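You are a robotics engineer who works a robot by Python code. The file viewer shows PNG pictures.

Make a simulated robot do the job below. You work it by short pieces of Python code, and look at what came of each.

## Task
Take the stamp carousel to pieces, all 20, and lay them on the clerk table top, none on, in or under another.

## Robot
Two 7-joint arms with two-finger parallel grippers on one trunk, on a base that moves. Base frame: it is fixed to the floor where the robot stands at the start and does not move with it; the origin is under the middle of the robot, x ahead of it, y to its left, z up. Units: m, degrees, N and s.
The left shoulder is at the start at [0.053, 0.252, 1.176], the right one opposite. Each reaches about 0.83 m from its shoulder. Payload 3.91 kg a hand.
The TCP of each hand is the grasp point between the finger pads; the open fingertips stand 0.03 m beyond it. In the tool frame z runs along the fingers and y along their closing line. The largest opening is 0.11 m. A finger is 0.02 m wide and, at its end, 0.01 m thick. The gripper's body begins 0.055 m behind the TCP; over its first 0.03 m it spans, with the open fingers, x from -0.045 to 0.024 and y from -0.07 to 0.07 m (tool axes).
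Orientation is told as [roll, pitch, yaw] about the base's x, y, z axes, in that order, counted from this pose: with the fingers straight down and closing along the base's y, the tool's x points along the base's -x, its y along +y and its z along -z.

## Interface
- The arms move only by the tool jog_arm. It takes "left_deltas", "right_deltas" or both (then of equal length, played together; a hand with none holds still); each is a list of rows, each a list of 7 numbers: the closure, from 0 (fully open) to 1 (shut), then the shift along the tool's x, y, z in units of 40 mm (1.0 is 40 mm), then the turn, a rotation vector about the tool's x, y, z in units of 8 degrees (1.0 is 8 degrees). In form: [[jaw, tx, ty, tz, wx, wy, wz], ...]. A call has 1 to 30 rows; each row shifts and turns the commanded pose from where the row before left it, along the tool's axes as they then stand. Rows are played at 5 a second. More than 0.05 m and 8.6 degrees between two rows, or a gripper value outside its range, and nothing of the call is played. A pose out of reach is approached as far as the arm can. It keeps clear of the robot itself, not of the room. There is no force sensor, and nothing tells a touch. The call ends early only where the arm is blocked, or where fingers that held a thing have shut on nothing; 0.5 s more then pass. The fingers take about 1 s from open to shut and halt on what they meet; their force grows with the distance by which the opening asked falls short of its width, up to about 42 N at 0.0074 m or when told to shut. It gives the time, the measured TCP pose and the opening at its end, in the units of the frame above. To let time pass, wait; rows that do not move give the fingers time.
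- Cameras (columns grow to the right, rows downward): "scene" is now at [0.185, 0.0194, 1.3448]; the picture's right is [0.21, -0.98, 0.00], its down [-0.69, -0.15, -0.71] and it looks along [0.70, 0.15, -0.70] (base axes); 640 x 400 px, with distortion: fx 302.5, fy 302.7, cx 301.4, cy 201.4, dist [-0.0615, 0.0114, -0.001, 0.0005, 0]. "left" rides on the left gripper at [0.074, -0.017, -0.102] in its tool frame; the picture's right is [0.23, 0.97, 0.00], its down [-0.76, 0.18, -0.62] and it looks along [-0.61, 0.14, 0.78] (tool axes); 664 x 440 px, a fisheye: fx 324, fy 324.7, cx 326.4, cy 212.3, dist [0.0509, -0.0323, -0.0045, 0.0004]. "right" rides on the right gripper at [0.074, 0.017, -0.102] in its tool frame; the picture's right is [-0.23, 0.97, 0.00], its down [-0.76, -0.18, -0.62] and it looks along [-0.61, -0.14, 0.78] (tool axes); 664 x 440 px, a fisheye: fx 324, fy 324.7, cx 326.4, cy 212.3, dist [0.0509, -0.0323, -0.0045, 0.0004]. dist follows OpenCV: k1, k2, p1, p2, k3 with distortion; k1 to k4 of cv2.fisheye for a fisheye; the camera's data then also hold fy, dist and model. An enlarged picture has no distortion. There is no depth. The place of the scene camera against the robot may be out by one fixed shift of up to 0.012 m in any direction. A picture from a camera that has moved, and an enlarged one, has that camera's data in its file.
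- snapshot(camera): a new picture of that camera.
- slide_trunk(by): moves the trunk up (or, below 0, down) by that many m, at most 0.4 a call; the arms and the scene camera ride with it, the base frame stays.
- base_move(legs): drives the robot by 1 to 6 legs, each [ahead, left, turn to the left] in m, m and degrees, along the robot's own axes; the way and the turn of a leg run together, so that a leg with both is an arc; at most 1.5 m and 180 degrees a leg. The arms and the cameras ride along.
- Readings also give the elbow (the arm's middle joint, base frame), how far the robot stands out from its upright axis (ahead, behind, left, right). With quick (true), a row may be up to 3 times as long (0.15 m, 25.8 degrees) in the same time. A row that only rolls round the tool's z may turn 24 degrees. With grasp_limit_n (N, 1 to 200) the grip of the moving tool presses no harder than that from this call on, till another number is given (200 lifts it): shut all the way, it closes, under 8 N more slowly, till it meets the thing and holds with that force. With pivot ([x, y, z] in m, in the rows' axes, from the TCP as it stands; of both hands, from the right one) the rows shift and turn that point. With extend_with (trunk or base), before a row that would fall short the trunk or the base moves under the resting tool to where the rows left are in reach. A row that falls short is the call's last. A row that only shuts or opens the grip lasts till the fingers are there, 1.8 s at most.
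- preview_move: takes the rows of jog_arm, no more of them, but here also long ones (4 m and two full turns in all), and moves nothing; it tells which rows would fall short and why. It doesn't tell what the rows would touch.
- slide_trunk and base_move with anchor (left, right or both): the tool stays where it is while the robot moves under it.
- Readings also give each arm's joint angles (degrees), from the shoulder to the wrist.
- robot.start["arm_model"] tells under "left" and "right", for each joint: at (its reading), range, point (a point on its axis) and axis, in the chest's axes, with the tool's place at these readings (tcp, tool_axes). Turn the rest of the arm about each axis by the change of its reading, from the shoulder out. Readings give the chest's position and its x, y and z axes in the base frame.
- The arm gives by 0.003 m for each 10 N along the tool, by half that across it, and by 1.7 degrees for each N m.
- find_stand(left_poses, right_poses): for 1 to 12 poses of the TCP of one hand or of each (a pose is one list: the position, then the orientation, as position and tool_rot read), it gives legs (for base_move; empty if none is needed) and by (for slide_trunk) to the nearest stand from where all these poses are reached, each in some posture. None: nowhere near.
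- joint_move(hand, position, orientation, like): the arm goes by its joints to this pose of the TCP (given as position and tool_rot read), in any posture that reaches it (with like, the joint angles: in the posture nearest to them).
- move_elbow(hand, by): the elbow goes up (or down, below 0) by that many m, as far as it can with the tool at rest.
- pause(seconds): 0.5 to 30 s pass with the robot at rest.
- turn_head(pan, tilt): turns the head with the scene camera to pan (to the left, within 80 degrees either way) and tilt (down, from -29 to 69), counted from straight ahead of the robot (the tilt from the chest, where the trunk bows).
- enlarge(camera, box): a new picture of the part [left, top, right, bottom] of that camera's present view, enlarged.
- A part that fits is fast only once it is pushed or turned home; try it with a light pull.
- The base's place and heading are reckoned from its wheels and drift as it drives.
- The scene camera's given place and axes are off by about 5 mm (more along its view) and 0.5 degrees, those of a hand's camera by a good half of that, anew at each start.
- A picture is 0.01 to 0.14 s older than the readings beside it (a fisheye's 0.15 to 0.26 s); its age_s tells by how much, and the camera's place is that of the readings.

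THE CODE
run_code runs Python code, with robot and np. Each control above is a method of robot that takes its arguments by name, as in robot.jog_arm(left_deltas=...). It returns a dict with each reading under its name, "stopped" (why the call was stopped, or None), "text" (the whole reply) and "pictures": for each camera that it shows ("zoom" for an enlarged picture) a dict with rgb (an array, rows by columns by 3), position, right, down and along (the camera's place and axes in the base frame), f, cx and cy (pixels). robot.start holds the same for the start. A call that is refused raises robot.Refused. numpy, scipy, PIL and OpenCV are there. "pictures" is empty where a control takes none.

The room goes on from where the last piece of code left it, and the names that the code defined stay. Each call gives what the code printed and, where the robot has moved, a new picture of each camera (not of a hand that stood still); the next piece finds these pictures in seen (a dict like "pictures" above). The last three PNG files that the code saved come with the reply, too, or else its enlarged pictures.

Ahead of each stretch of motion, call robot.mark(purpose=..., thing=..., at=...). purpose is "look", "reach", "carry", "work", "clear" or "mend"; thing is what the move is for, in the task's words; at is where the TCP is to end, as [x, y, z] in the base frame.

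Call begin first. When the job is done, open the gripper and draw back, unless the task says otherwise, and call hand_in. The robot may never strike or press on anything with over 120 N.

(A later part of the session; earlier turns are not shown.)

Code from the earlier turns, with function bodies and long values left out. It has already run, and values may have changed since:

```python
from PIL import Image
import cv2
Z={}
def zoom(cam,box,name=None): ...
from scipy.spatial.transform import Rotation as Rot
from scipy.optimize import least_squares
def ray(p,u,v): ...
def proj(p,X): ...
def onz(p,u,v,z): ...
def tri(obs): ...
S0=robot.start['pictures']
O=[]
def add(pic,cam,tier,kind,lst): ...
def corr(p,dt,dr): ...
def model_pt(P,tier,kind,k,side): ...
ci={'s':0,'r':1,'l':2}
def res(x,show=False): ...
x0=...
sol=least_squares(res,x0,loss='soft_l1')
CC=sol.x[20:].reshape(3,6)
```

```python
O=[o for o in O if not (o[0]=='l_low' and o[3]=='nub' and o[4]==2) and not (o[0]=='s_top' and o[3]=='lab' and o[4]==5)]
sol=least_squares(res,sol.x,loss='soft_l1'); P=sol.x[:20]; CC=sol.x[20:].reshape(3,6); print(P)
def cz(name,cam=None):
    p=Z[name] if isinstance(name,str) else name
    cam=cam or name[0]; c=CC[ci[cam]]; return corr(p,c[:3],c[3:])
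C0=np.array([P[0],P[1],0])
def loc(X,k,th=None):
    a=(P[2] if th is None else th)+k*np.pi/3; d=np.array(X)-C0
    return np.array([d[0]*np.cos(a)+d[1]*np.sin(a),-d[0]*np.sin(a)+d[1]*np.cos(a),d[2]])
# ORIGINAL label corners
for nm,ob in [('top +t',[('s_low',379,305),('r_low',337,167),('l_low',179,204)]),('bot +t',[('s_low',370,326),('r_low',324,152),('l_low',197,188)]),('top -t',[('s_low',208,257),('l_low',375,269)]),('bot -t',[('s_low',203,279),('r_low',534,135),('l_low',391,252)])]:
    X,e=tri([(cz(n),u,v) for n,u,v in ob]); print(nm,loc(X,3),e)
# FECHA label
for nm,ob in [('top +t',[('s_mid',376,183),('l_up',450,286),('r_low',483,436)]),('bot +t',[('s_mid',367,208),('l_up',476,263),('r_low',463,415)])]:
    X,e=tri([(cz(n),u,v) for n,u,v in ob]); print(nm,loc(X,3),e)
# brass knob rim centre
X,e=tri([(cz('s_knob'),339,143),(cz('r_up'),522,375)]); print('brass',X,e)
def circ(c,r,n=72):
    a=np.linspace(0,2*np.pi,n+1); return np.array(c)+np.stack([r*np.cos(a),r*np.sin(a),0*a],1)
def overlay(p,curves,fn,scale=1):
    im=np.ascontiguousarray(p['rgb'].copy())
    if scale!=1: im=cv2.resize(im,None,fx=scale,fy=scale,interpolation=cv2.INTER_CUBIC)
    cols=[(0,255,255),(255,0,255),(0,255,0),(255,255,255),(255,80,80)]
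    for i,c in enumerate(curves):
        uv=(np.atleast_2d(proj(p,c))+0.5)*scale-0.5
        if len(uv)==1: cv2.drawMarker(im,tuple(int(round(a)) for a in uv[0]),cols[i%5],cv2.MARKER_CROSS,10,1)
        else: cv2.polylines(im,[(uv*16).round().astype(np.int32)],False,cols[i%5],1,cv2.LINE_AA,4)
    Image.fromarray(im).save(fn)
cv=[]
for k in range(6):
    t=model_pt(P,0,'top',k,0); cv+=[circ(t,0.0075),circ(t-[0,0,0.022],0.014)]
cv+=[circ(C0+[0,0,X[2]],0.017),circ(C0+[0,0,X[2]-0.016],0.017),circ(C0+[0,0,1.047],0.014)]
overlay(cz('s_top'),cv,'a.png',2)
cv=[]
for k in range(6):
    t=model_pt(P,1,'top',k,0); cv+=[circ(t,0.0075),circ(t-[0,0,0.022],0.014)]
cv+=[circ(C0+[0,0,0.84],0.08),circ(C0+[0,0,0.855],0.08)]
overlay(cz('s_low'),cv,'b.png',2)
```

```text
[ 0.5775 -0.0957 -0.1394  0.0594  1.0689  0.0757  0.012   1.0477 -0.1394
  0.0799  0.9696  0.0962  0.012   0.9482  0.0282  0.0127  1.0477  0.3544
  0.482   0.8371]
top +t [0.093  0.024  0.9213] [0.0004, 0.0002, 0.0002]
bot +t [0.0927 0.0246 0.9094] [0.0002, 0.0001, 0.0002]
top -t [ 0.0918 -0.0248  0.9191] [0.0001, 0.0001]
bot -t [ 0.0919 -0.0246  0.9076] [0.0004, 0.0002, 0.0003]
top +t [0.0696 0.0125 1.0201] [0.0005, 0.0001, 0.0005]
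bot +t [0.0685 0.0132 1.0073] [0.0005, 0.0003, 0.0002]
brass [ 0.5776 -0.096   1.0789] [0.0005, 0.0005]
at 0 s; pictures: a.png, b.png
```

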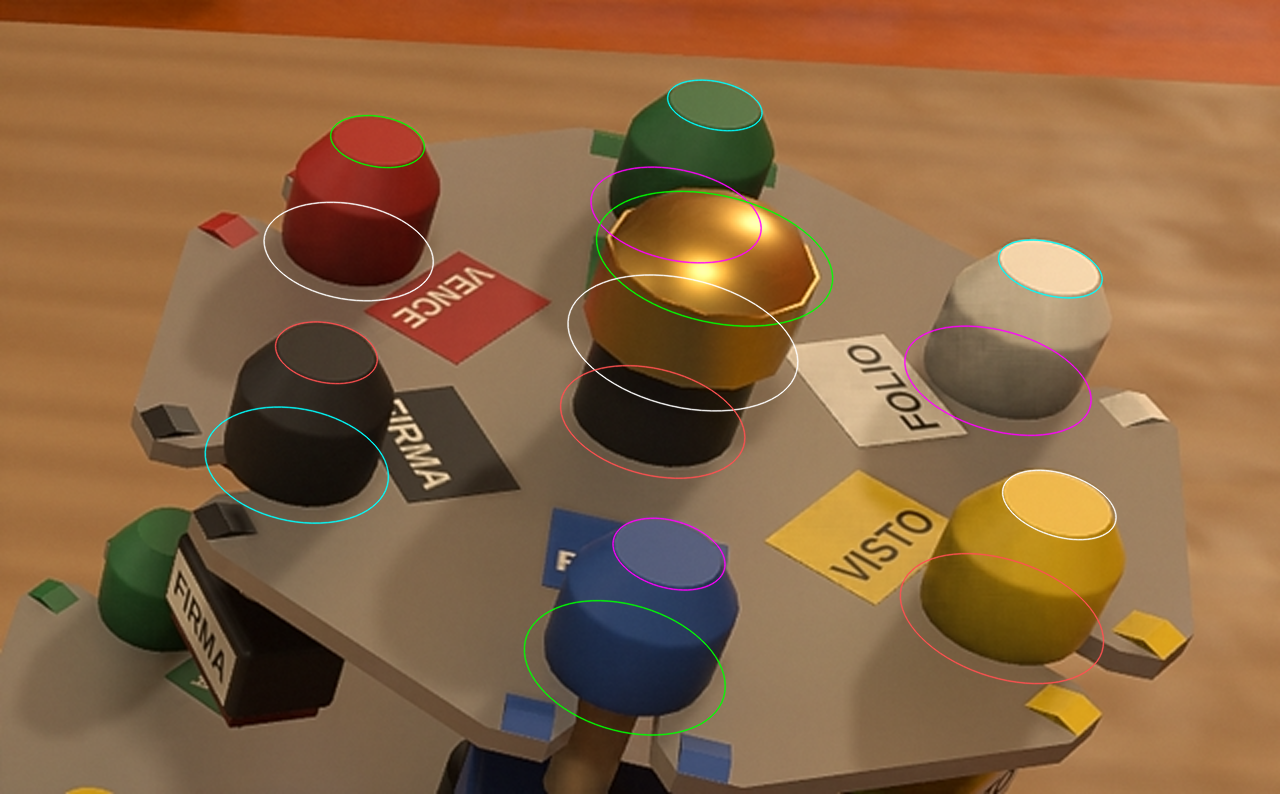

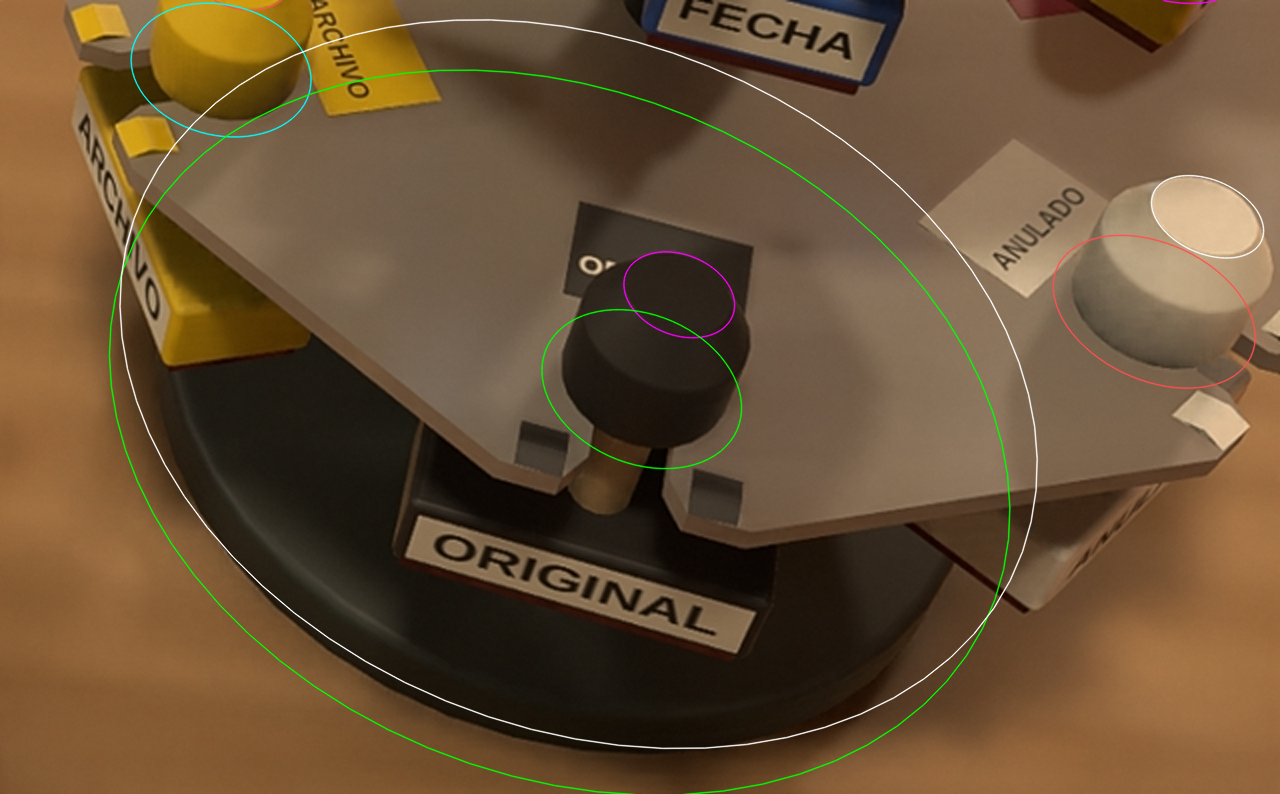

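```python
from scipy.spatial.transform import Slerp
R0=np.diag([-1.,1,-1])
def RM(rpy): return Rot.from_euler('xyz',rpy,degrees=True).as_matrix()@R0
def RPY(R): return Rot.from_matrix(R@R0.T).as_euler('xyz',degrees=True)
ST=dict(robot.start); JAW={'left':0.0,'right':0.0}
def upd(r):
    for k,v in r.items():
        if k not in('pictures',): ST[k]=v
    return r
def pose(h): return np.array(ST[h+'_position'],float), RM(ST[h+'_tool_rot'])
def cl(w): return float(np.clip(1-w/0.11,0,1))
def W(p=None,rpy=None,w=None,v=0.04,b=0.0,R=None): return dict(p=p,R=(RM(rpy) if rpy is not None else R),w=w,v=v,b=b)
def plan(h,wps,start=None,acc=0.014,wmax=7.5,jaw0=None):
    p,R=start if start is not None else pose(h)
    j=JAW[h] if jaw0 is None else jaw0
    Ps=[p];Rs=[R];Js=[j];Vs=[];Bs=[0]
    for w in wps:
        Ps.append(np.array(w['p'],float) if w['p'] is not None else Ps[-1]); Rs.append(w['R'] if w['R'] is not None else Rs[-1])
        Js.append(cl(w['w']) if w['w'] is not None else Js[-1]); Vs.append(w['v']); Bs.append(w['b'])
    n=len(wps); sl=Slerp(np.arange(n+1),Rot.from_matrix(np.array(Rs))); Ps=np.array(Ps)
    L=np.linalg.norm(np.diff(Ps,axis=0),axis=1)
    N=200; u=np.linspace(0,n,n*N+1)
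    X=np.stack([np.interp(u,np.arange(n+1),Ps[:,i]) for i in range(3)],1)
    stops=[0]
    for i in range(1,n):
        if Bs[i]>0 and L[i-1]>1e-6 and L[i]>1e-6:
            fa=min(Bs[i]/L[i-1],0.5 if Bs[i-1]>0 else 0.95); fb=min(Bs[i]/L[i],0.5 if (i+1<n and Bs[i+1]>0) else 0.95)
            ia=i*N-max(1,int(fa*N)); ib=i*N+max(1,int(fb*N)); A=X[ia].copy(); B=X[ib].copy()
            t=np.r_[np.linspace(0,.5,i*N-ia+1),np.linspace(.5,1,ib-i*N+1)[1:]][:,None]
            X[ia:ib+1]=(1-t)**2*A+2*t*(1-t)*Ps[i]+t**2*B
        else: stops.append(i*N)
    stops.append(n*N)
    Q=sl(u); ds=np.linalg.norm(np.diff(X,axis=0),axis=1); da=np.degrees((Q[:-1].inv()*Q[1:]).magnitude())
    dm=np.maximum(np.maximum(ds,da/wmax*0.04),1e-7)
    vseg=np.repeat(Vs,N); vlim=np.minimum(0.04 if max(Vs)<=0.04 else max(Vs),vseg*dm/np.maximum(ds,1e-9))
    U=[]
    for a,b in zip(stops[:-1],stops[1:]):
        d=dm[a:b]; vl=vlim[a:b]; v=np.r_[0,np.minimum(vl[:-1],vl[1:]),0]
        for i in range(len(d)): v[i+1]=min(v[i+1],np.sqrt(v[i]**2+2*acc*d[i]))
        for i in range(len(d)-1,-1,-1): v[i]=min(v[i],np.sqrt(v[i+1]**2+2*acc*d[i]))
        T=np.r_[0,np.cumsum(2*d/(v[:-1]+v[1:]))]; m=max(1,int(np.ceil(T[-1]-0.05)))
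        U+=list(np.interp(np.linspace(0,T[-1],m+1)[1:],T,u[a:b+1]))
    rows=[];pp=p;RR=R;traj=[]
    for uu in U:
        q=np.array([np.interp(uu,u,X[:,i]) for i in range(3)]); Rq=sl(min(uu,n)).as_matrix()
        d=RR.T@(q-pp)/0.04; wv=np.degrees(Rot.from_matrix(RR.T@Rq).as_rotvec())/8
        rows.append([float(np.interp(uu,np.arange(n+1),Js))]+[float(a) for a in d]+[float(a) for a in wv]); pp=q;RR=Rq; traj.append((q,Rq))
    return rows,traj
def brief(h): return f"t={ST['time']} {h} p={ST[h+'_position']} rot={ST[h+'_tool_rot']} w={ST[h+'_grip_width']} q={ST[h+'_joint angles']} elbow={ST[h+'_elbow']}"
def go(h,wps,acc=0.014,**kw):
    rows,traj=plan(h,wps,acc=acc)
    for i in range(0,len(rows),30):
        r=upd(robot.jog_arm(**{h+'_deltas':rows[i:i+30]},**kw)); JAW[h]=rows[i:i+30][-1][0]
        if r['stopped']: print('STOPPED',r['text']); raise RuntimeError('stopped')
    e=pose(h)[0]-traj[-1][0]
    print(len(rows),'rows',brief(h),'err',e.round(4))
    if np.linalg.norm(e)>0.004: print(r['text']); raise RuntimeError('off target')
    return r
def grip(h,w,n=1,**kw):
    r=upd(robot.jog_arm(**{h+'_deltas':[[cl(w),0,0,0,0,0,0]]*n},**kw)); JAW[h]=cl(w)
    print('grip',h,r[h+'_grip_width'],r[h+'_position'],r['stopped']); return r
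def prev(h,wps):
    p,R=pose(h); rows=[]
    for w in wps:
        q=np.array(w['p'],float) if w['p'] is not None else p; Rq=w['R'] if w['R'] is not None else R
        rows.append([JAW[h]]+list(map(float,R.T@(q-p)/0.04))+list(map(float,np.degrees(Rot.from_matrix(R.T@Rq).as_rotvec())/8))); p,R=q,Rq
    r=robot.preview_move(**{h+'_deltas':rows}); print(r['text']); return r
def er(k,tier=0):
    a=P[2+6*tier]+k*np.pi/3; return np.array([np.cos(a),np.sin(a),0])
UP=np.array([0,0,1.])
for h,k,rpy in [('right',4,[0,0,52]),('right',3,[0,0,-8]),('right',5,[0,0,22]),('right',5,[0,0,112]),('right',0,[0,0,-8]),('right',0,[0,-20,-8]),('left',2,[0,0,-68]),('left',1,[0,0,-38]),('left',1,[0,0,52])]:
    for tier in (0,1):
        g=model_pt(P,tier,'top',k,0)+UP*0.012
        print('==',h,k,tier,rpy,g)
        prev(h,[W(g+UP*0.04,rpy),W(g),W(g+UP*0.008+er(k)*0.05)])
```

```text
== right 4 0 [0, 0, 52] [ 0.541  -0.1425  1.0809]
right hand would fall short: row 1, 2 (row 1: joint 2 at its end (1 is at the shoulder); short by 0.083 m and 16.0 degrees; another posture of the arm reaches the last pose; with extend_with the robot looks for a place from which the rows are in reach)
== right 4 1 [0, 0, 52] [ 0.5284 -0.1587  0.9816]
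every row is in reach
== right 3 0 [0, 0, -8] [ 0.5187 -0.0875  1.0809]
right hand would fall short: row 1, 2, 3 (row 1: joint 2 at its end (1 is at the shoulder); short by 0.138 m and 4.0 degrees; another posture of the arm reaches the last pose; with extend_with the robot looks for a place from which the rows are in reach)
== right 3 1 [0, 0, -8] [ 0.4984 -0.0846  0.9816]
right hand would fall short: row 1, 2, 3 (row 1: joint 2 at its end (1 is at the shoulder); short by 0.131 m and 3.0 degrees; another posture of the arm reaches the last pose; with extend_with the robot looks for a place from which the rows are in reach)
== right 5 0 [0, 0, 22] [ 0.5998 -0.1508  1.0809]
right hand would fall short: row 1, 2, 3 (row 1: joint 2 at its end (1 is at the shoulder); short by 0.142 m and 10.0 degrees; another posture of the arm reaches the last pose; with extend_with the robot looks for a place from which the rows are in reach)
== right 5 1 [0, 0, 22] [ 0.6075 -0.1698  0.9816]
right hand would fall short: row 1, 2, 3 (row 1: joint 2 at its end (1 is at the shoulder); short by 0.108 m and 7.0 degrees; another posture of the arm reaches the last pose; with extend_with the robot looks for a place from which the rows are in reach)
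== right 5 0 [0, 0, 112] [ 0.5998 -0.1508  1.0809]
right hand would fall short: row 1, 2, 3 (row 1: joint 2, 6, 7 at its end (1 is at the shoulder); short by 0.158 m and 58.0 degrees; another posture of the arm reaches the last pose; with extend_with the robot looks for a place from which the rows are in reach)
== right 5 1 [0, 0, 112] [ 0.6075 -0.1698  0.9816]
right hand would fall short: row 1, 2, 3 (row 1: joint 2, 6, 7 at its end (1 is at the shoulder); short by 0.193 m and 57.0 degrees; another posture of the arm reaches the last pose; with extend_with the robot looks for a place from which the rows are in reach)
== right 0 0 [0, 0, -8] [ 0.6363 -0.104   1.0809]
right hand would fall short: row 1, 2, 3 (row 1: joint 2 at its end (1 is at the shoulder); short by 0.225 m and 6.0 degrees; no clear posture reaches the last pose from here; it does with the base 0.1 m ahead and 0.0 to the left; it does with the tool turned by [18.0, -24.0, 0.0] degrees about the base axes; with extend_with the robot looks for a place from which the rows are in reach)
== right 0 1 [0, 0, -8] [ 0.6567 -0.1068  0.9816]
right hand would fall short: row 1, 2, 3 (row 1: joint 2 at its end (1 is at the shoulder); short by 0.254 m and 4.0 degrees; no clear posture reaches the last pose from here; it does with the base 0.1 m ahead and 0.0 to the left; it does with the tool turned by [18.0, -24.0, 0.0] degrees about the base axes; with extend_with the robot looks for a place from which the rows are in reach)
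== right 0 0 [0, -20, -8] [ 0.6363 -0.104   1.0809]
right hand would fall short: row 1, 2, 3 (row 1: joint 2 at its end (1 is at the shoulder); short by 0.195 m and 12.0 degrees; another posture of the arm reaches the last pose; with extend_with the robot looks for a place from which the rows are in reach)
== right 0 1 [0, -20, -8] [ 0.6567 -0.1068  0.9816]
right hand would fall short: row 1, 2, 3 (row 1: joint 2 at its end (1 is at the shoulder); short by 0.212 m and 11.0 degrees; another posture of the arm reaches the last pose; with extend_with the robot looks for a place from which the rows are in reach)
== left 2 0 [0, 0, -68] [ 0.5553 -0.0407  1.0809]
every row is in reach
== left 2 1 [0, 0, -68] [ 0.5476 -0.0216  0.9816]
every row is in reach
== left 1 0 [0, 0, -38] [ 0.6141 -0.0489  1.0809]
left hand would fall short: row 1, 2, 3 (row 1: the arm would meet the robot's body; short by 0.02 m and 2.0 degrees; no clear posture reaches the last pose from here; it does with the base 0.1 m ahead and 0.0 to the left; it does with the tool turned by [4.0, -30.0, 0.0] degrees about the base axes; with extend_with the robot looks for a place from which the rows are in reach)
== left 1 1 [0, 0, -38] [ 0.6267 -0.0327  0.9816]
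left hand would fall short: row 3 (row 3: the arm would meet the robot's body; short by 0.05 m and 0.0 degrees; the last pose is in reach with the trunk moved by -0.05 m; with extend_with the robot looks for a place from which the rows are in reach)
== left 1 0 [0, 0, 52] [ 0.6141 -0.0489  1.0809]
left hand would fall short: row 1, 2, 3 (row 1: the arm would meet the robot's body; short by 0.02 m and 3.0 degrees; no clear posture reaches the last pose from here; it does with the base 0.1 m ahead and 0.0 to the left; it does with the tool turned by [-19.0, -24.0, 0.0] degrees about the base axes; with extend_with the robot looks for a place from which the rows are in reach)
== left 1 1 [0, 0, 52] [ 0.6267 -0.0327  0.9816]
left hand would fall short: row 1, 2, 3 (row 1: the arm would meet the robot's body; short by 0.003 m and 0.0 degrees; the last pose is in reach with the trunk moved by -0.05 m; with extend_with the robot looks for a place from which the rows are in reach)
at 0 s; pictures: scene
```

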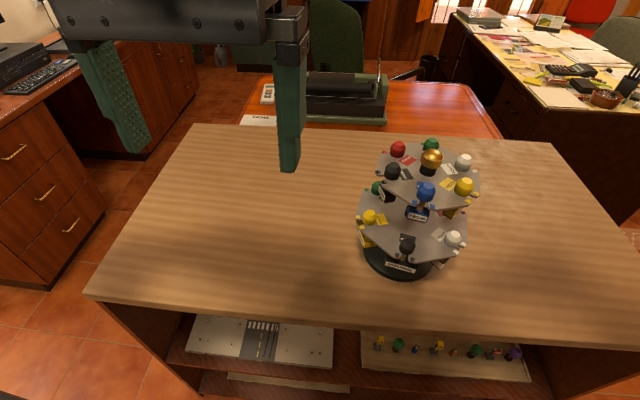

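```python
AM=robot.start['arm_model']
def fk(h,q,chest=None,allp=False):
    m=AM[h]; R=np.eye(3); t=np.zeros(3); pts=[]
    for i in range(7):
        a=np.array(m['axis'][i]); a=a/np.linalg.norm(a); p=np.array(m['point'][i]); pts.append(R@p+t)
        Ri=Rot.from_rotvec(a*np.radians(q[i]-m['at'][i])).as_matrix()
        t=t+R@(p-Ri@p); R=R@Ri
    cp,cA=chest if chest is not None else (np.array(ST['chest position']),np.array(ST['chest axes']).T)
    p=cp+cA@(R@np.array(m['tcp'])+t); Rt=cA@R@np.array(m['tool_axes']).T
    if allp: return p,Rt,[cp+cA@x for x in pts]
    return p,Rt
for h in('left','right'):
    p,R,pts=fk(h,ST[h+'_joint angles'],allp=True); print(p,RPY(R),np.array(pts))
for cam in('left','right'):
    for u in (150,250,326,400,500):
        print(cam,u,[onz(S0[cam],u,0,z)[:2] for z in (0,0.3,0.6)])
for u in (100,200,300,400,500,600): print('scene',u,[onz(S0['scene'],u,399,z)[:2] for z in (0,0.3,0.6)])
print(onz(S0['scene'],200,396,0), onz(S0['left'],413,35,0))
zoom('left',[150,0,480,60]); zoom('right',[200,0,520,60]); 
```

```text
[0.3449 0.1196 1.2457] [-0.1024  0.0691  0.095 ] [[0.0523 0.181  1.1758]
 [0.0523 0.251  1.1758]
 [0.1259 0.3048 1.2164]
 [0.3075 0.4059 1.3258]
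 [0.336  0.3187 1.3722]
 [0.3451 0.1199 1.4357]
 [0.3451 0.1198 1.3807]]
[ 0.3783 -0.2082  1.3226] [-0.0155  0.0233  0.0425] [[ 0.0523 -0.183   1.1758]
 [ 0.0523 -0.253   1.1758]
 [ 0.078  -0.3079  1.2551]
 [ 0.1596 -0.4159  1.4472]
 [ 0.2364 -0.359   1.4847]
 [ 0.3783 -0.2082  1.5126]
 [ 0.3783 -0.2083  1.4576]]
left 150 [array([ 0.395 , -0.6159]), array([ 0.3674, -0.4557]), array([ 0.3399, -0.2955])]
left 250 [array([ 0.3626, -0.1803]), array([ 0.3423, -0.117 ]), array([ 0.322 , -0.0538])]
left 326 [array([0.309 , 0.1095]), array([0.3006, 0.1082]), array([0.2922, 0.107 ])]
left 400 [array([0.2316, 0.3852]), array([0.2404, 0.3226]), array([0.2493, 0.26  ])]
left 500 [array([0.0702, 0.7875]), array([0.115 , 0.6353]), array([0.1598, 0.4832])]
right 150 [array([ 0.0873, -0.9309]), array([ 0.1331, -0.7753]), array([ 0.1789, -0.6197])]
right 250 [array([ 0.26  , -0.5025]), array([ 0.2695, -0.437 ]), array([ 0.279 , -0.3715])]
right 326 [array([ 0.3444, -0.2023]), array([ 0.3362, -0.2   ]), array([ 0.3279, -0.1976])]
right 400 [array([0.3997, 0.0958]), array([0.3798, 0.0354]), array([ 0.3599, -0.0249])]
right 500 [array([0.4346, 0.5535]), array([0.4073, 0.3969]), array([0.3801, 0.2403])]
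scene 100 [array([0.2688, 0.8467]), array([0.2501, 0.6621]), array([0.2314, 0.4776])]
scene 200 [array([0.364, 0.461]), array([0.3241, 0.3625]), array([0.2841, 0.264 ])]
scene 300 [array([0.4499, 0.082 ]), array([0.3908, 0.068 ]), array([0.3317, 0.0541])]
scene 400 [array([ 0.5275, -0.2984]), array([ 0.4511, -0.2275]), array([ 0.3747, -0.1566])]
scene 500 [array([ 0.5992, -0.6877]), array([ 0.5068, -0.5299]), array([ 0.4144, -0.3722])]
scene 600 [array([ 0.6694, -1.0888]), array([ 0.5613, -0.8416]), array([ 0.4533, -0.5943])]
[0.3737 0.4654 0.    ] [0.3529 0.4782 0.    ]
at 0 s; pictures: 039_zoom.png, 040_zoom.png
```

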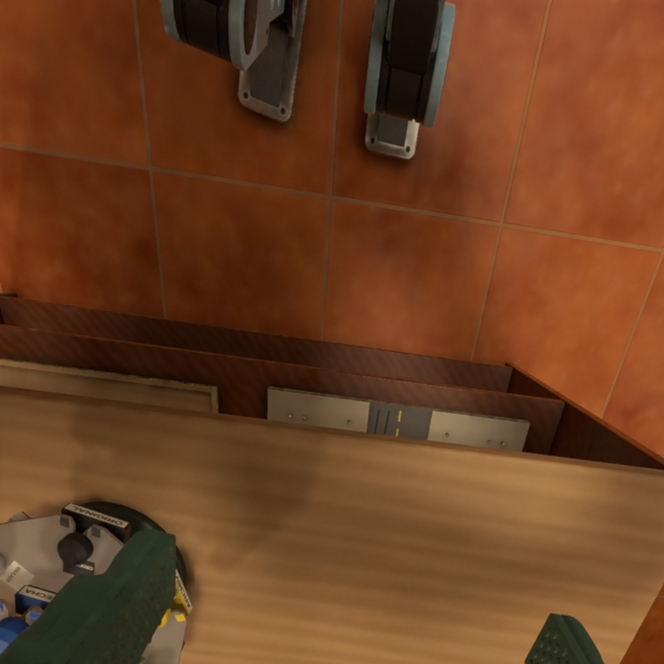

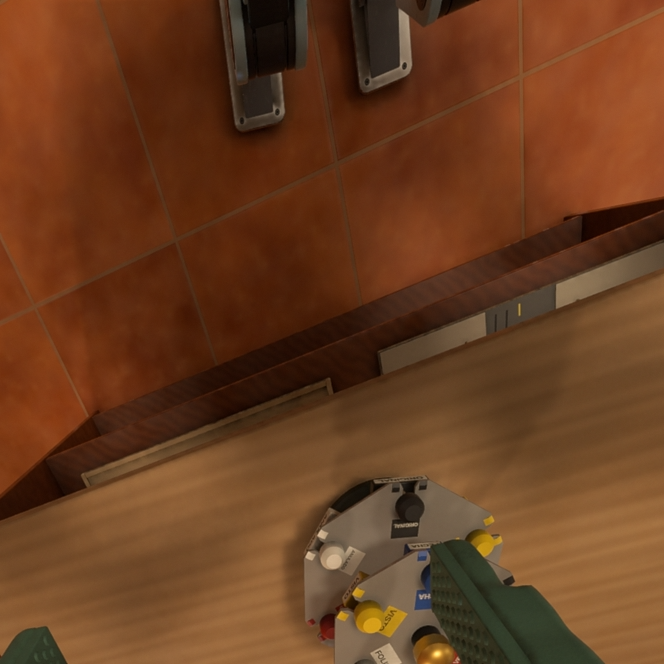

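```python
zl=zoom('left',[150,0,480,60]); zr=zoom('right',[200,0,520,60])
print('left toe',tri([(zl,390,156),(zr,385,86)]),'right toe',tri([(zl,265,114),(zr,260,128)]))
def ik(h,p,R,q0,chest=None,wq=0.002):
    rg=np.array(AM[h]['range'],float); mid=rg.mean(1); half=(rg[:,1]-rg[:,0])/2
    def f(q):
        pp,RR=fk(h,q,chest)
        return np.r_[(pp-p)*10,Rot.from_matrix(RR@R.T).as_rotvec()*2,wq*10*((q-mid)/half)**3]
    s=least_squares(f,np.clip(q0,rg[:,0]+1,rg[:,1]-1),bounds=(rg[:,0],rg[:,1]),max_nfev=60)
    pp,RR,pts=fk(h,s.x,chest,True)
    return s.x,np.linalg.norm(pp-p)+0.2*Rot.from_matrix(RR@R.T).magnitude(),np.min(half-np.abs(s.x-mid)),pts[3]
ch=(np.array(ST['chest position'])+[0.12,-0.07,0],np.array(ST['chest axes']).T)
rng=np.random.default_rng(0)
def allik(h,p,rpy,chest=None,n=14):
    rg=np.array(AM[h]['range'],float); out=[]
    for i in range(n):
        q,e,m,el=ik(h,np.array(p),RM(rpy) if len(np.shape(rpy))==1 else rpy,rng.uniform(rg[:,0],rg[:,1]),chest)
        if e<0.002 and not any(np.abs(q-o[0]).max()<25 for o in out): out.append((q,m,el))
    for q,m,el in sorted(out,key=lambda o:-o[1]): print('  ',q.round(0),round(m),el)
    return out
for h,p,rpy in [('right',[0.541,-0.1425,1.12],[0,0,52]),('right',[0.541,-0.1425,1.12],[0,0,0]),('right',[0.55,-0.38,0.92],[0,0,0]),('left',[0.555,-0.04,1.12],[0,0,-68]),('left',[0.55,0.2,0.92],[0,0,0])]:
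    print(h,p,rpy); allik(h,p,rpy,ch)
```

```text
left toe (array([ 0.0936,  0.1188, -0.0276]), [0.0009, 0.0009]) right toe (array([ 0.094 , -0.1184, -0.0232]), [0.0011, 0.0011])
right [0.541, -0.1425, 1.12] [0, 0, 52]
   [134.  26. -91. 106. 110. -92.  29.] 23 [ 0.4645 -0.4408  1.2872]
   [ 132.   26.  -90.  106.  -70.   94. -151.] 21 [ 0.4668 -0.4408  1.281 ]
right [0.541, -0.1425, 1.12] [0, 0, 0]
   [ 135.   26.  -93.  106.  -69.   91. -100.] 24 [ 0.4616 -0.4405  1.2949]
   [134.  26. -91. 106. 110. -92.  81.] 23 [ 0.4642 -0.4408  1.288 ]
right [0.55, -0.38, 0.92] [0, 0, 0]
   [102.  64. -90. 117.  82. -84.  53.] 27 [ 0.3444 -0.6078  1.1448]
   [ 105.   64.  -93.  117.  -97.   83. -126.] 27 [ 0.3457 -0.6077  1.1517]
   [-37. 127.  39. 117.  95. -60.  54.] 20 [ 0.3694 -0.5784  1.2629]
   [ -37.  127.   39.  117.  -84.   59. -126.] 20 [ 0.3701 -0.577   1.2654]
left [0.555, -0.04, 1.12] [0, 0, -68]
   [133.  18. -91.  99. 110. -92.  13.] 23 [0.477  0.2579 1.289 ]
   [ 130.   18.  -88.   99.  -72.   95. -166.] 6 [0.4816 0.2578 1.2759]
   [ 164.    7. -129.   99.  -37.   64.  172.] 0 [0.396  0.199  1.4233]
left [0.55, 0.2, 0.92] [0, 0, 0]
   [ 107.   58.  -95.  117.  -97.   83. -120.] 27 [0.3717 0.4481 1.1536]
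   [105.  58. -92. 117.  82. -84.  60.] 27 [0.3704 0.4484 1.1465]
   [-41. 131.  45. 118.  95. -60.  60.] 16 [0.3917 0.4186 1.2597]
   [ -41.  131.   44.  117.  -85.   60. -120.] 16 [0.3922 0.4172 1.2622]
at 0 s; pictures: 041_zoom.png, 042_zoom.png
```

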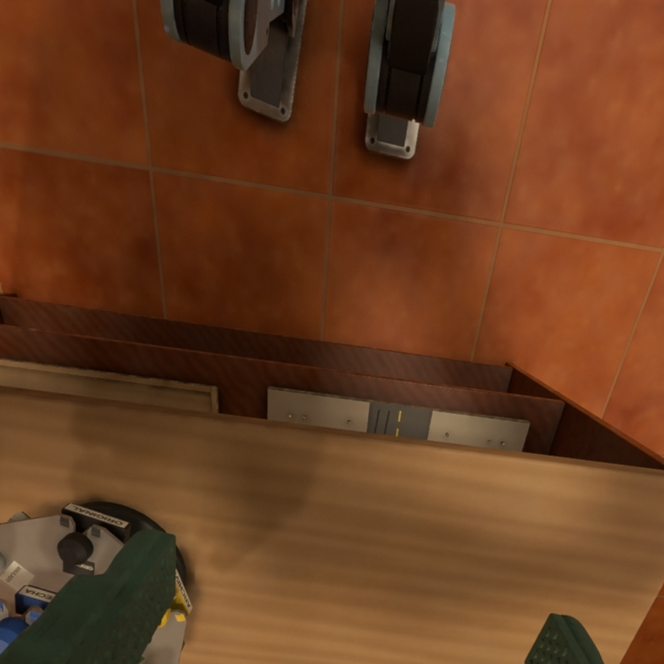

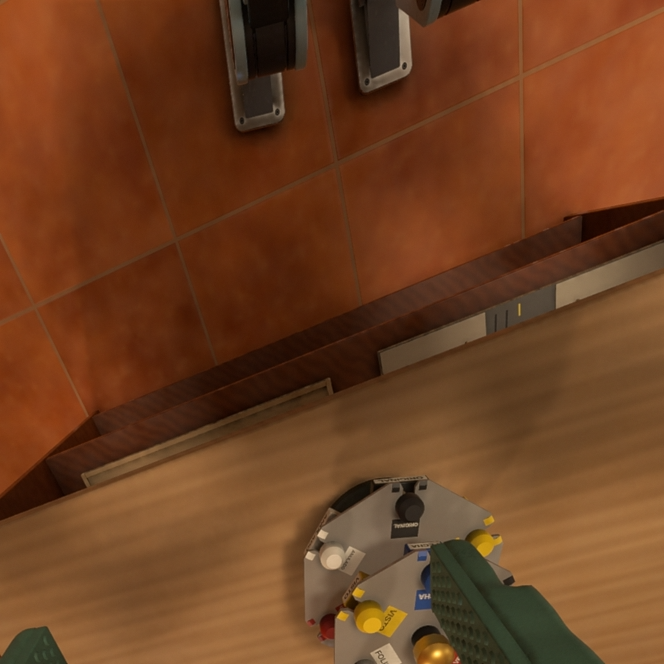

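```python
Z['l_floor']=zl; Z['r_floor']=zr
robot.mark(purpose='reach',thing='stamp carousel',at=[0.466,0.051,1.246])
r=upd(robot.base_move(legs=[[0.12,-0.07,0]])); print(r['text'])
```

```text
time: 1.7
left_position: [0.4667, 0.0477, 1.2448]
left_tool_rot: [-0.1, 0.2, -0.2]
left_grip_width: 0.1101
left_joint angles: [141.6, 32.6, -74.8, 110.9, 125.5, -107.6, 87.5]
left_elbow: [0.4308, 0.3337, 1.3284]
right_position: [0.4998, -0.2808, 1.3232]
right_tool_rot: [0.0, 0.1, -0.2]
right_grip_width: 0.1098
right_joint angles: [4.7, 146.7, 52.5, 96.6, -34.6, 97.7, -133.3]
right_elbow: [0.2774, -0.4843, 1.4474]
trunk travel left (down, up): [-0.436, 0.079]
robot x, y, heading: [0.1253, -0.0694, -0.4]
stands out: [0.433, 0.28, 0.475, 0.496]
chest position: [0.155, -0.072, 1.1835]
chest axes: [[0.9222, -0.0034, -0.3867], [0.004, 1.0, 0.0006], [0.3866, -0.0021, 0.9222]]
head pan, tilt: [12.1, 44.7]
at 2 s; pictures: scene, right, left
```

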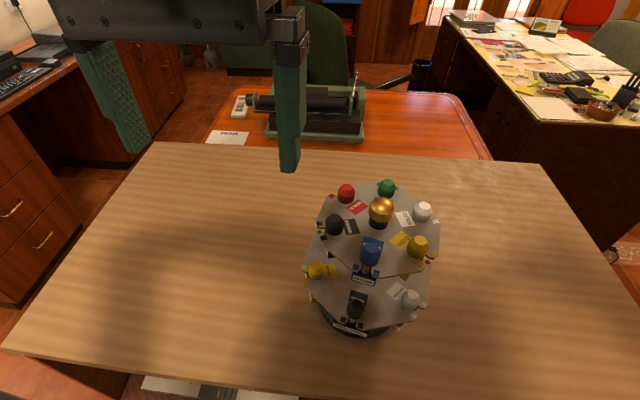

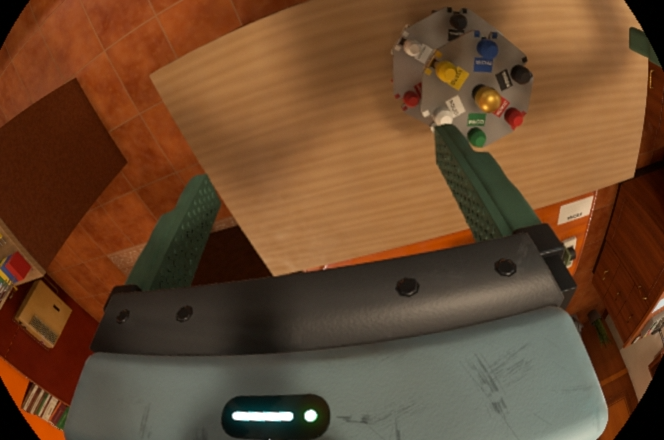

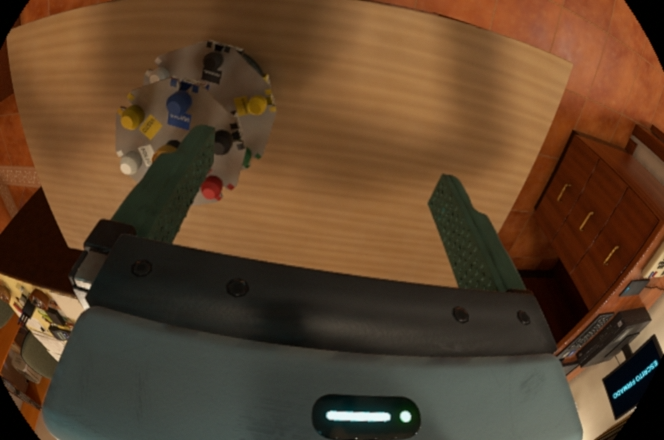

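```python
zoom('scene',[300,175,445,340],'s1'); zoom('right',[388,5,538,150],'r1'); zoom('left',[112,38,280,205],'l1')
def tops(tiers=(0,1),ks=range(6)): return [circ(model_pt(P,t,'top',k,0),0.007) for t in tiers for k in ks]
for n in('s1','r1','l1'): overlay(cz(n),tops(),n+'.png',1.5)
```

```text
at 2 s; pictures: s1.png, r1.png, l1.png
```

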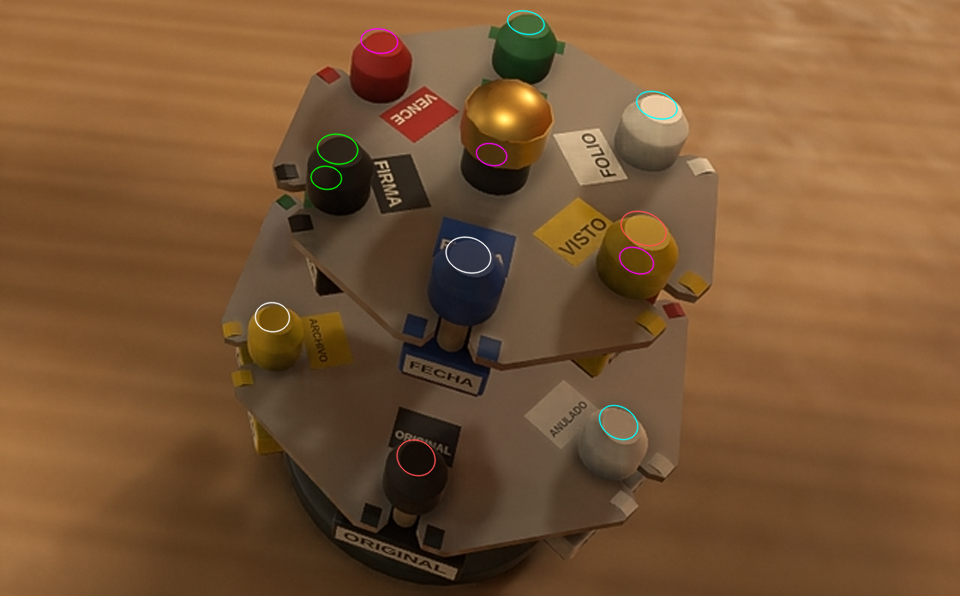

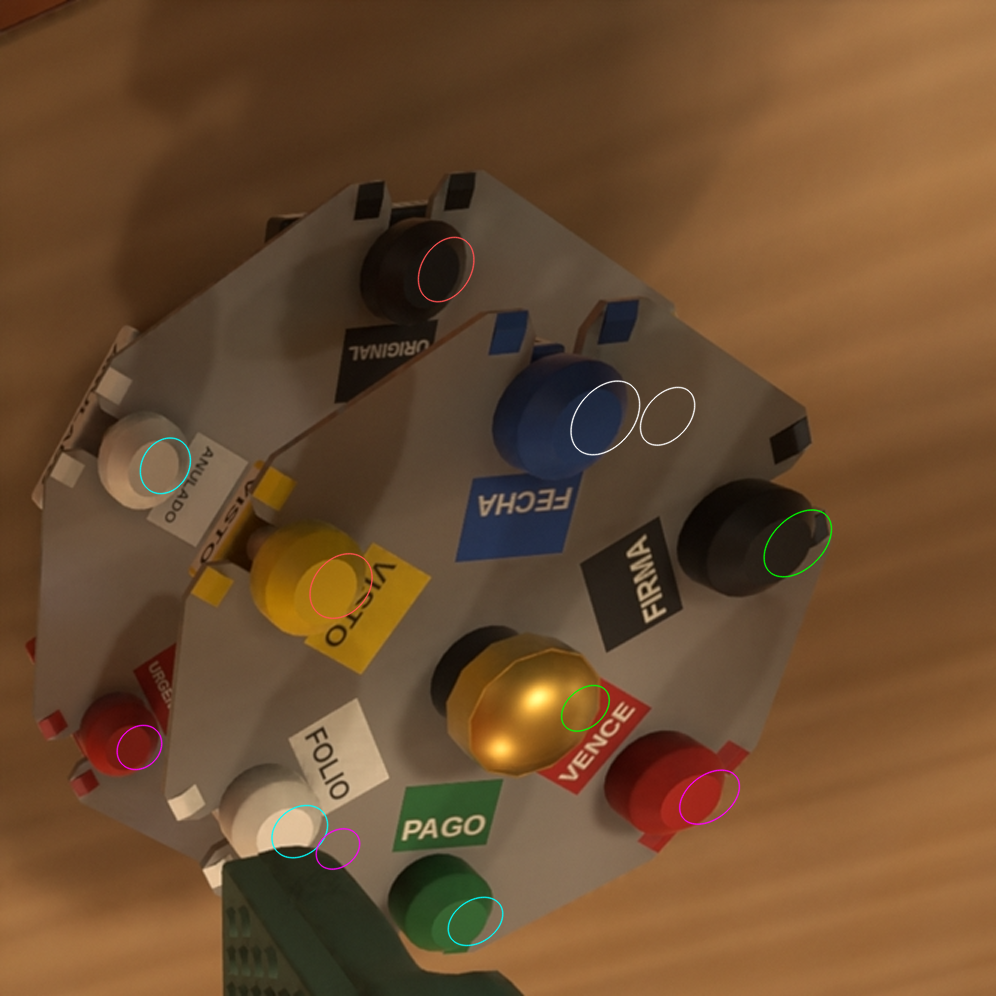

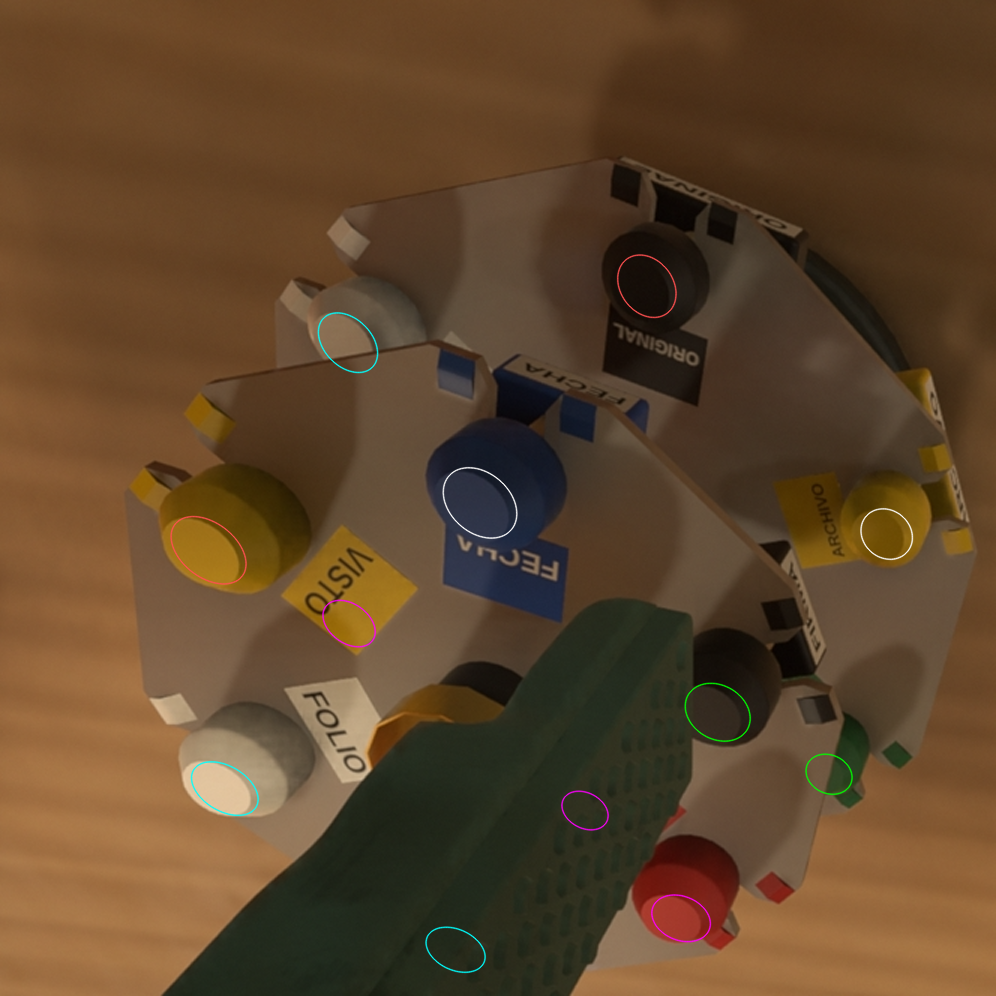

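```python
from scipy.ndimage import map_coordinates, gaussian_filter
def fitcurve(p,curve,rad=12,sc=(1.0,)):
    uv=proj(p,curve)[:-1]; c=uv.mean(0)
    t=np.roll(uv,-1,0)-np.roll(uv,1,0); n=np.stack([t[:,1],-t[:,0]],1); n/=np.linalg.norm(n,axis=1)[:,None]
    if ((uv-c)*n).sum()<0: n=-n
    g=gaussian_filter(np.log(p['rgb'].astype(float).mean(2)+8),0.8); gy,gx=np.gradient(g)
    def score(D,s):
        Q=(c+(uv-c)*s)[None]+D[:,None]
        a=-(map_coordinates(gx,[Q[...,1],Q[...,0]],order=1)*n[:,0]+map_coordinates(gy,[Q[...,1],Q[...,0]],order=1)*n[:,1])
        return np.tanh(a/0.03).mean(1)
    best=None
    for s in sc:
        D=np.mgrid[-rad:rad+1,-rad:rad+1].reshape(2,-1).T.astype(float); d=D[score(D,s).argmax()]
        D=d+np.mgrid[-6:7,-6:7].reshape(2,-1).T/5; S=score(D,s)
        if best is None or S.max()>best[1]: best=(D[S.argmax()],S.max(),s)
    return best
def autotops(name,lst,rad=12):
    p=cz(name)
    for t,k in lst:
        X=model_pt(P,t,'top',k,0); d,s,scl=fitcurve(p,circ(X,0.0069),rad,sc=(0.94,0.97,1,1.03,1.06)); uv=proj(p,X)+d
        print(name,t,k,d,round(s,2),scl)
        if s>0.45: O.append((name,name[0],t,'top',k,0,uv[0],uv[1]))
autotops('s1',[(0,k) for k in range(6)]+[(1,2),(1,3),(1,4)])
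autotops('r1',[(0,k) for k in range(6)]+[(1,5),(1,3),(1,4)],16)
autotops('l1',[(0,k) for k in range(1,6)]+[(1,2),(1,3)])
add('r1','r',0,'lab',[(k,s,(u+.5)/1.5-.5,(v+.5)/1.5-.5) for k,s,u,v in [(3,1,455,561),(3,-1,563,553),(2,1,581,565),(2,-1,605,651),(4,-1,431,577),(4,1,360,673),(5,-1,357,699),(5,1,389,777),(0,-1,406,787),(0,1,503,779)]])
add('l1','l',0,'lab',[(k,s,(u+.5)/1.5-.5,(v+.5)/1.5-.5) for k,s,u,v in [(3,1,443,583),(3,-1,561,622),(4,-1,417,588),(4,1,356,655),(5,-1,360,677)]])
add('s1','s',0,'lab',[(k,s,(u+.5)/1.5-.5,(v+.5)/1.5-.5) for k,s,u,v in [(3,1,516,235),(3,-1,443,218),(2,1,430,207),(2,-1,411,155),(4,-1,533,234),(4,1,580,199),(5,-1,585,184),(5,1,554,132),(1,1,419,142),(1,-1,458,111)]])
STAGE={n:0 for n in Z}; STAGE.update(s1=1,r1=1,l1=1)
FREE=[([('sc',205,201),('rc',449,472),('lc',311,353)],None),([('l_floor',330,197),('r_floor',338,162)],0.),([('l_floor',152,169),('r_floor',177,239)],0.),([('l_floor',501,223),('r_floor',523,77)],0.)]
def bundle(show=False):
    global P,CC,NZ,DR,FP
    views=sorted({(o[0][0],STAGE[o[0]]) for o in O}|{(n[0],STAGE[n]) for ob,_ in FREE for n,_,_ in ob})
    names=sorted({o[0] for o in O}|{n for ob,_ in FREE for n,_,_ in ob})
    F0=np.concatenate([tri([(Z[n],u,v) for n,u,v in ob])[0] for ob,_ in FREE])
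    def unpack(x): return x[:17],x[17:35].reshape(3,6),x[35:38],x[38:38+6*len(views)].reshape(-1,6),x[38+6*len(views):].reshape(-1,3)
    def f(x,show=False):
        Pp,C,D,N,F=unpack(x); cams={}
        for n in names:
            c=C[ci[n[0]]]+N[views.index((n[0],STAGE[n]))]; q=corr(Z[n],c[:3],c[3:])
            if STAGE[n]==0:
                Rz=Rot.from_rotvec([0,0,D[2]]).as_matrix()
                q['position']=Rz@q['position']+[D[0],D[1],0]
                for a in('right','down','along'): q[a]=Rz@q[a]
            cams[n]=q
        out=[]
        for pic,cam,tier,kind,k,side,u,v in O:
            e=proj(cams[pic],model_pt(Pp,tier,kind,k,side))-[u,v]; out+=list(e/(1.5 if kind=='top' else 1.0))
            if show and np.abs(e).max()>2.5: print(pic,tier,kind,k,side,e.round(1))
        for (ob,z),X in zip(FREE,F):
            for n,u,v in ob: out+=list((proj(cams[n],X)-[u,v])/(3 if z is None else 1))
            if z is not None: out.append((X[2]-z)/0.002)
        out+=list(C[0,:3]/0.008)+list(C[0,3:]/np.radians(.5))
        for i in (1,2): out+=list(C[i,:3]/0.002)+list(C[i,3:]/np.radians(.3))
        out+=list(D/[0.004,0.004,0.005])+list((N[:,:3]/0.0006).ravel())+list((N[:,3:]/np.radians(0.08)).ravel())
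        return np.array(out)
    s=least_squares(f,np.r_[P[:17],CC.ravel(),np.zeros(3+6*len(views)),F0],loss='soft_l1',x_scale='jac')
    P,CC,DR,N,FP=unpack(s.x); NZ=dict(zip(views,N)); f(s.x,show)
    sd=np.sqrt(np.diag(np.linalg.inv(s.jac.T@s.jac)))
    print('P',P,'\nsd',sd[:17],'\nCC',CC[:,:3],np.degrees(CC[:,3:]),'\ndrift',DR,'free',FP[0],'cost',s.cost,len(s.fun))
bundle(True)
```

```text
s1 0 0 [2.8 4.6] 0.58 0.94
s1 0 1 [3.  4.2] 0.6 0.94
s1 0 2 [2.8 4.2] 0.56 0.94
s1 0 3 [2.2 1.8] 0.8 1.03
s1 0 4 [2.8 2.4] 0.99 1.03
s1 0 5 [3.  2.8] 1.0 1.03
s1 1 2 [-13.2  12.4] 0.5 0.94
s1 1 3 [-4.  13.2] 0.34 1.06
s1 1 4 [2.6 2.2] 0.81 1.06
r1 0 0 [-12.2  -0.2] 0.51 0.94
r1 0 1 [-14.2   1.8] 0.61 0.97
r1 0 2 [-15.    3.6] 0.39 0.94
r1 0 3 [-13.2   2.6] 0.33 0.94
r1 0 4 [-10.4   6. ] 0.67 1.06
r1 0 5 [-9.6 -0.8] 0.74 0.94
r1 1 5 [-7.6 -2.6] 0.48 0.94
r1 1 3 [-12.4   4.2] 0.38 0.97
r1 1 4 [-6.8 -0.4] 0.54 0.94
l1 0 1 [-6.2 -1.8] 0.59 0.97
l1 0 2 [-3.6  1. ] 0.58 0.94
l1 0 3 [-4.   1.4] 0.58 1
l1 0 4 [-5.4  1.6] 0.96 1.03
l1 0 5 [-5.6  0. ] 0.99 1.03
l1 1 2 [ 13.2 -12.2] 0.51 1.06
l1 1 3 [13.  -4.2] 0.41 0.97
s_top 0 top 4 0 [-3.3 -2.2]
s_top 0 top 5 0 [-2.8 -0. ]
s_top 0 lab 1 1 [ 3.8 -0.4]
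s_top 0 lab 2 -1 [ 2.7 -1. ]
s1 1 top 2 0 [15.8 -9.9]
r1 0 top 4 0 [ 0.5 -2.8]
r1 1 top 5 0 [-0.5  3.7]
r1 1 top 4 0 [-1.2  2.6]
l1 1 top 2 0 [-17.2  13.3]
s1 0 lab 5 -1 [-3.1  0.6]
s1 0 lab 1 1 [-3.4  0.4]
P [ 0.5774 -0.0978 -0.1424  0.059   1.0702  0.0754  0.0119  1.0492 -0.1429
  0.0795  0.9713  0.0957  0.012   0.9501  0.0281  0.0126  1.0493] 
sd [0.0021 0.0018 0.0044 0.0004 0.0024 0.0005 0.0001 0.0025 0.0046 0.0005
 0.0029 0.0006 0.0001 0.003  0.0002 0.0001 0.0025] 
CC [[ 0.0026  0.0001 -0.0017]
 [ 0.0007  0.0003 -0.0006]
 [-0.0005 -0.0005  0.0004]] [[-0.3005 -0.3157  0.1574]
 [-0.1046  0.2168 -0.102 ]
 [-0.1556 -0.2399  0.1658]] 
drift [ 0.0012 -0.0006 -0.0029] free [0.3569 0.4768 0.841 ] cost 96.07686829009246 304
at 2 s; pictures: none, as the robot has not moved
```

```python
O=[o for o in O if not (o[0] in('s1','l1','r1') and o[3]=='top' and not (o[2]==0 and o[4] in(4,5) and o[0]!='r1'))]
def knob(t,k): return model_pt(P,t,'top',k,0)
g=knob(0,2); hov=np.r_[g[:2],1.049+0.033+0.032]
prev('left',[W(hov+UP*0.04,[0,0,-68]),W(hov),W(hov-UP*0.032),W(hov-UP*0.024+er(2)*0.05),W([0.56,0.3,0.92],[0,0,-68])])
robot.mark(purpose='reach',thing='FIRMA stamp',at=list(hov-UP*0.032))
r=go('left',[W(hov+UP*0.04,[0,0,-68],w=0.046,b=0.03),W(hov,v=0.02)])
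zoom('left',[60,0,560,300],'l2'); zoom('scene',[290,130,445,290],'s2'); STAGE.update(l2=2,s2=2)
for n in('s2','l2'): overlay(cz(n),tops((0,)),n+'.png',1.5)
```

```text
every row is in reach
14 rows t=4.9 left p=[0.5554, -0.043, 1.114] rot=[0.2, 0.1, -68.1] w=0.0468 q=[125.5, 18.0, -82.9, 99.4, 103.9, -98.9, 15.4] elbow=[0.4902, 0.2534, 1.2504] err [-0.      0.0001  0.    ]
at 5 s; pictures: scene, left, s2.png, l2.png
```

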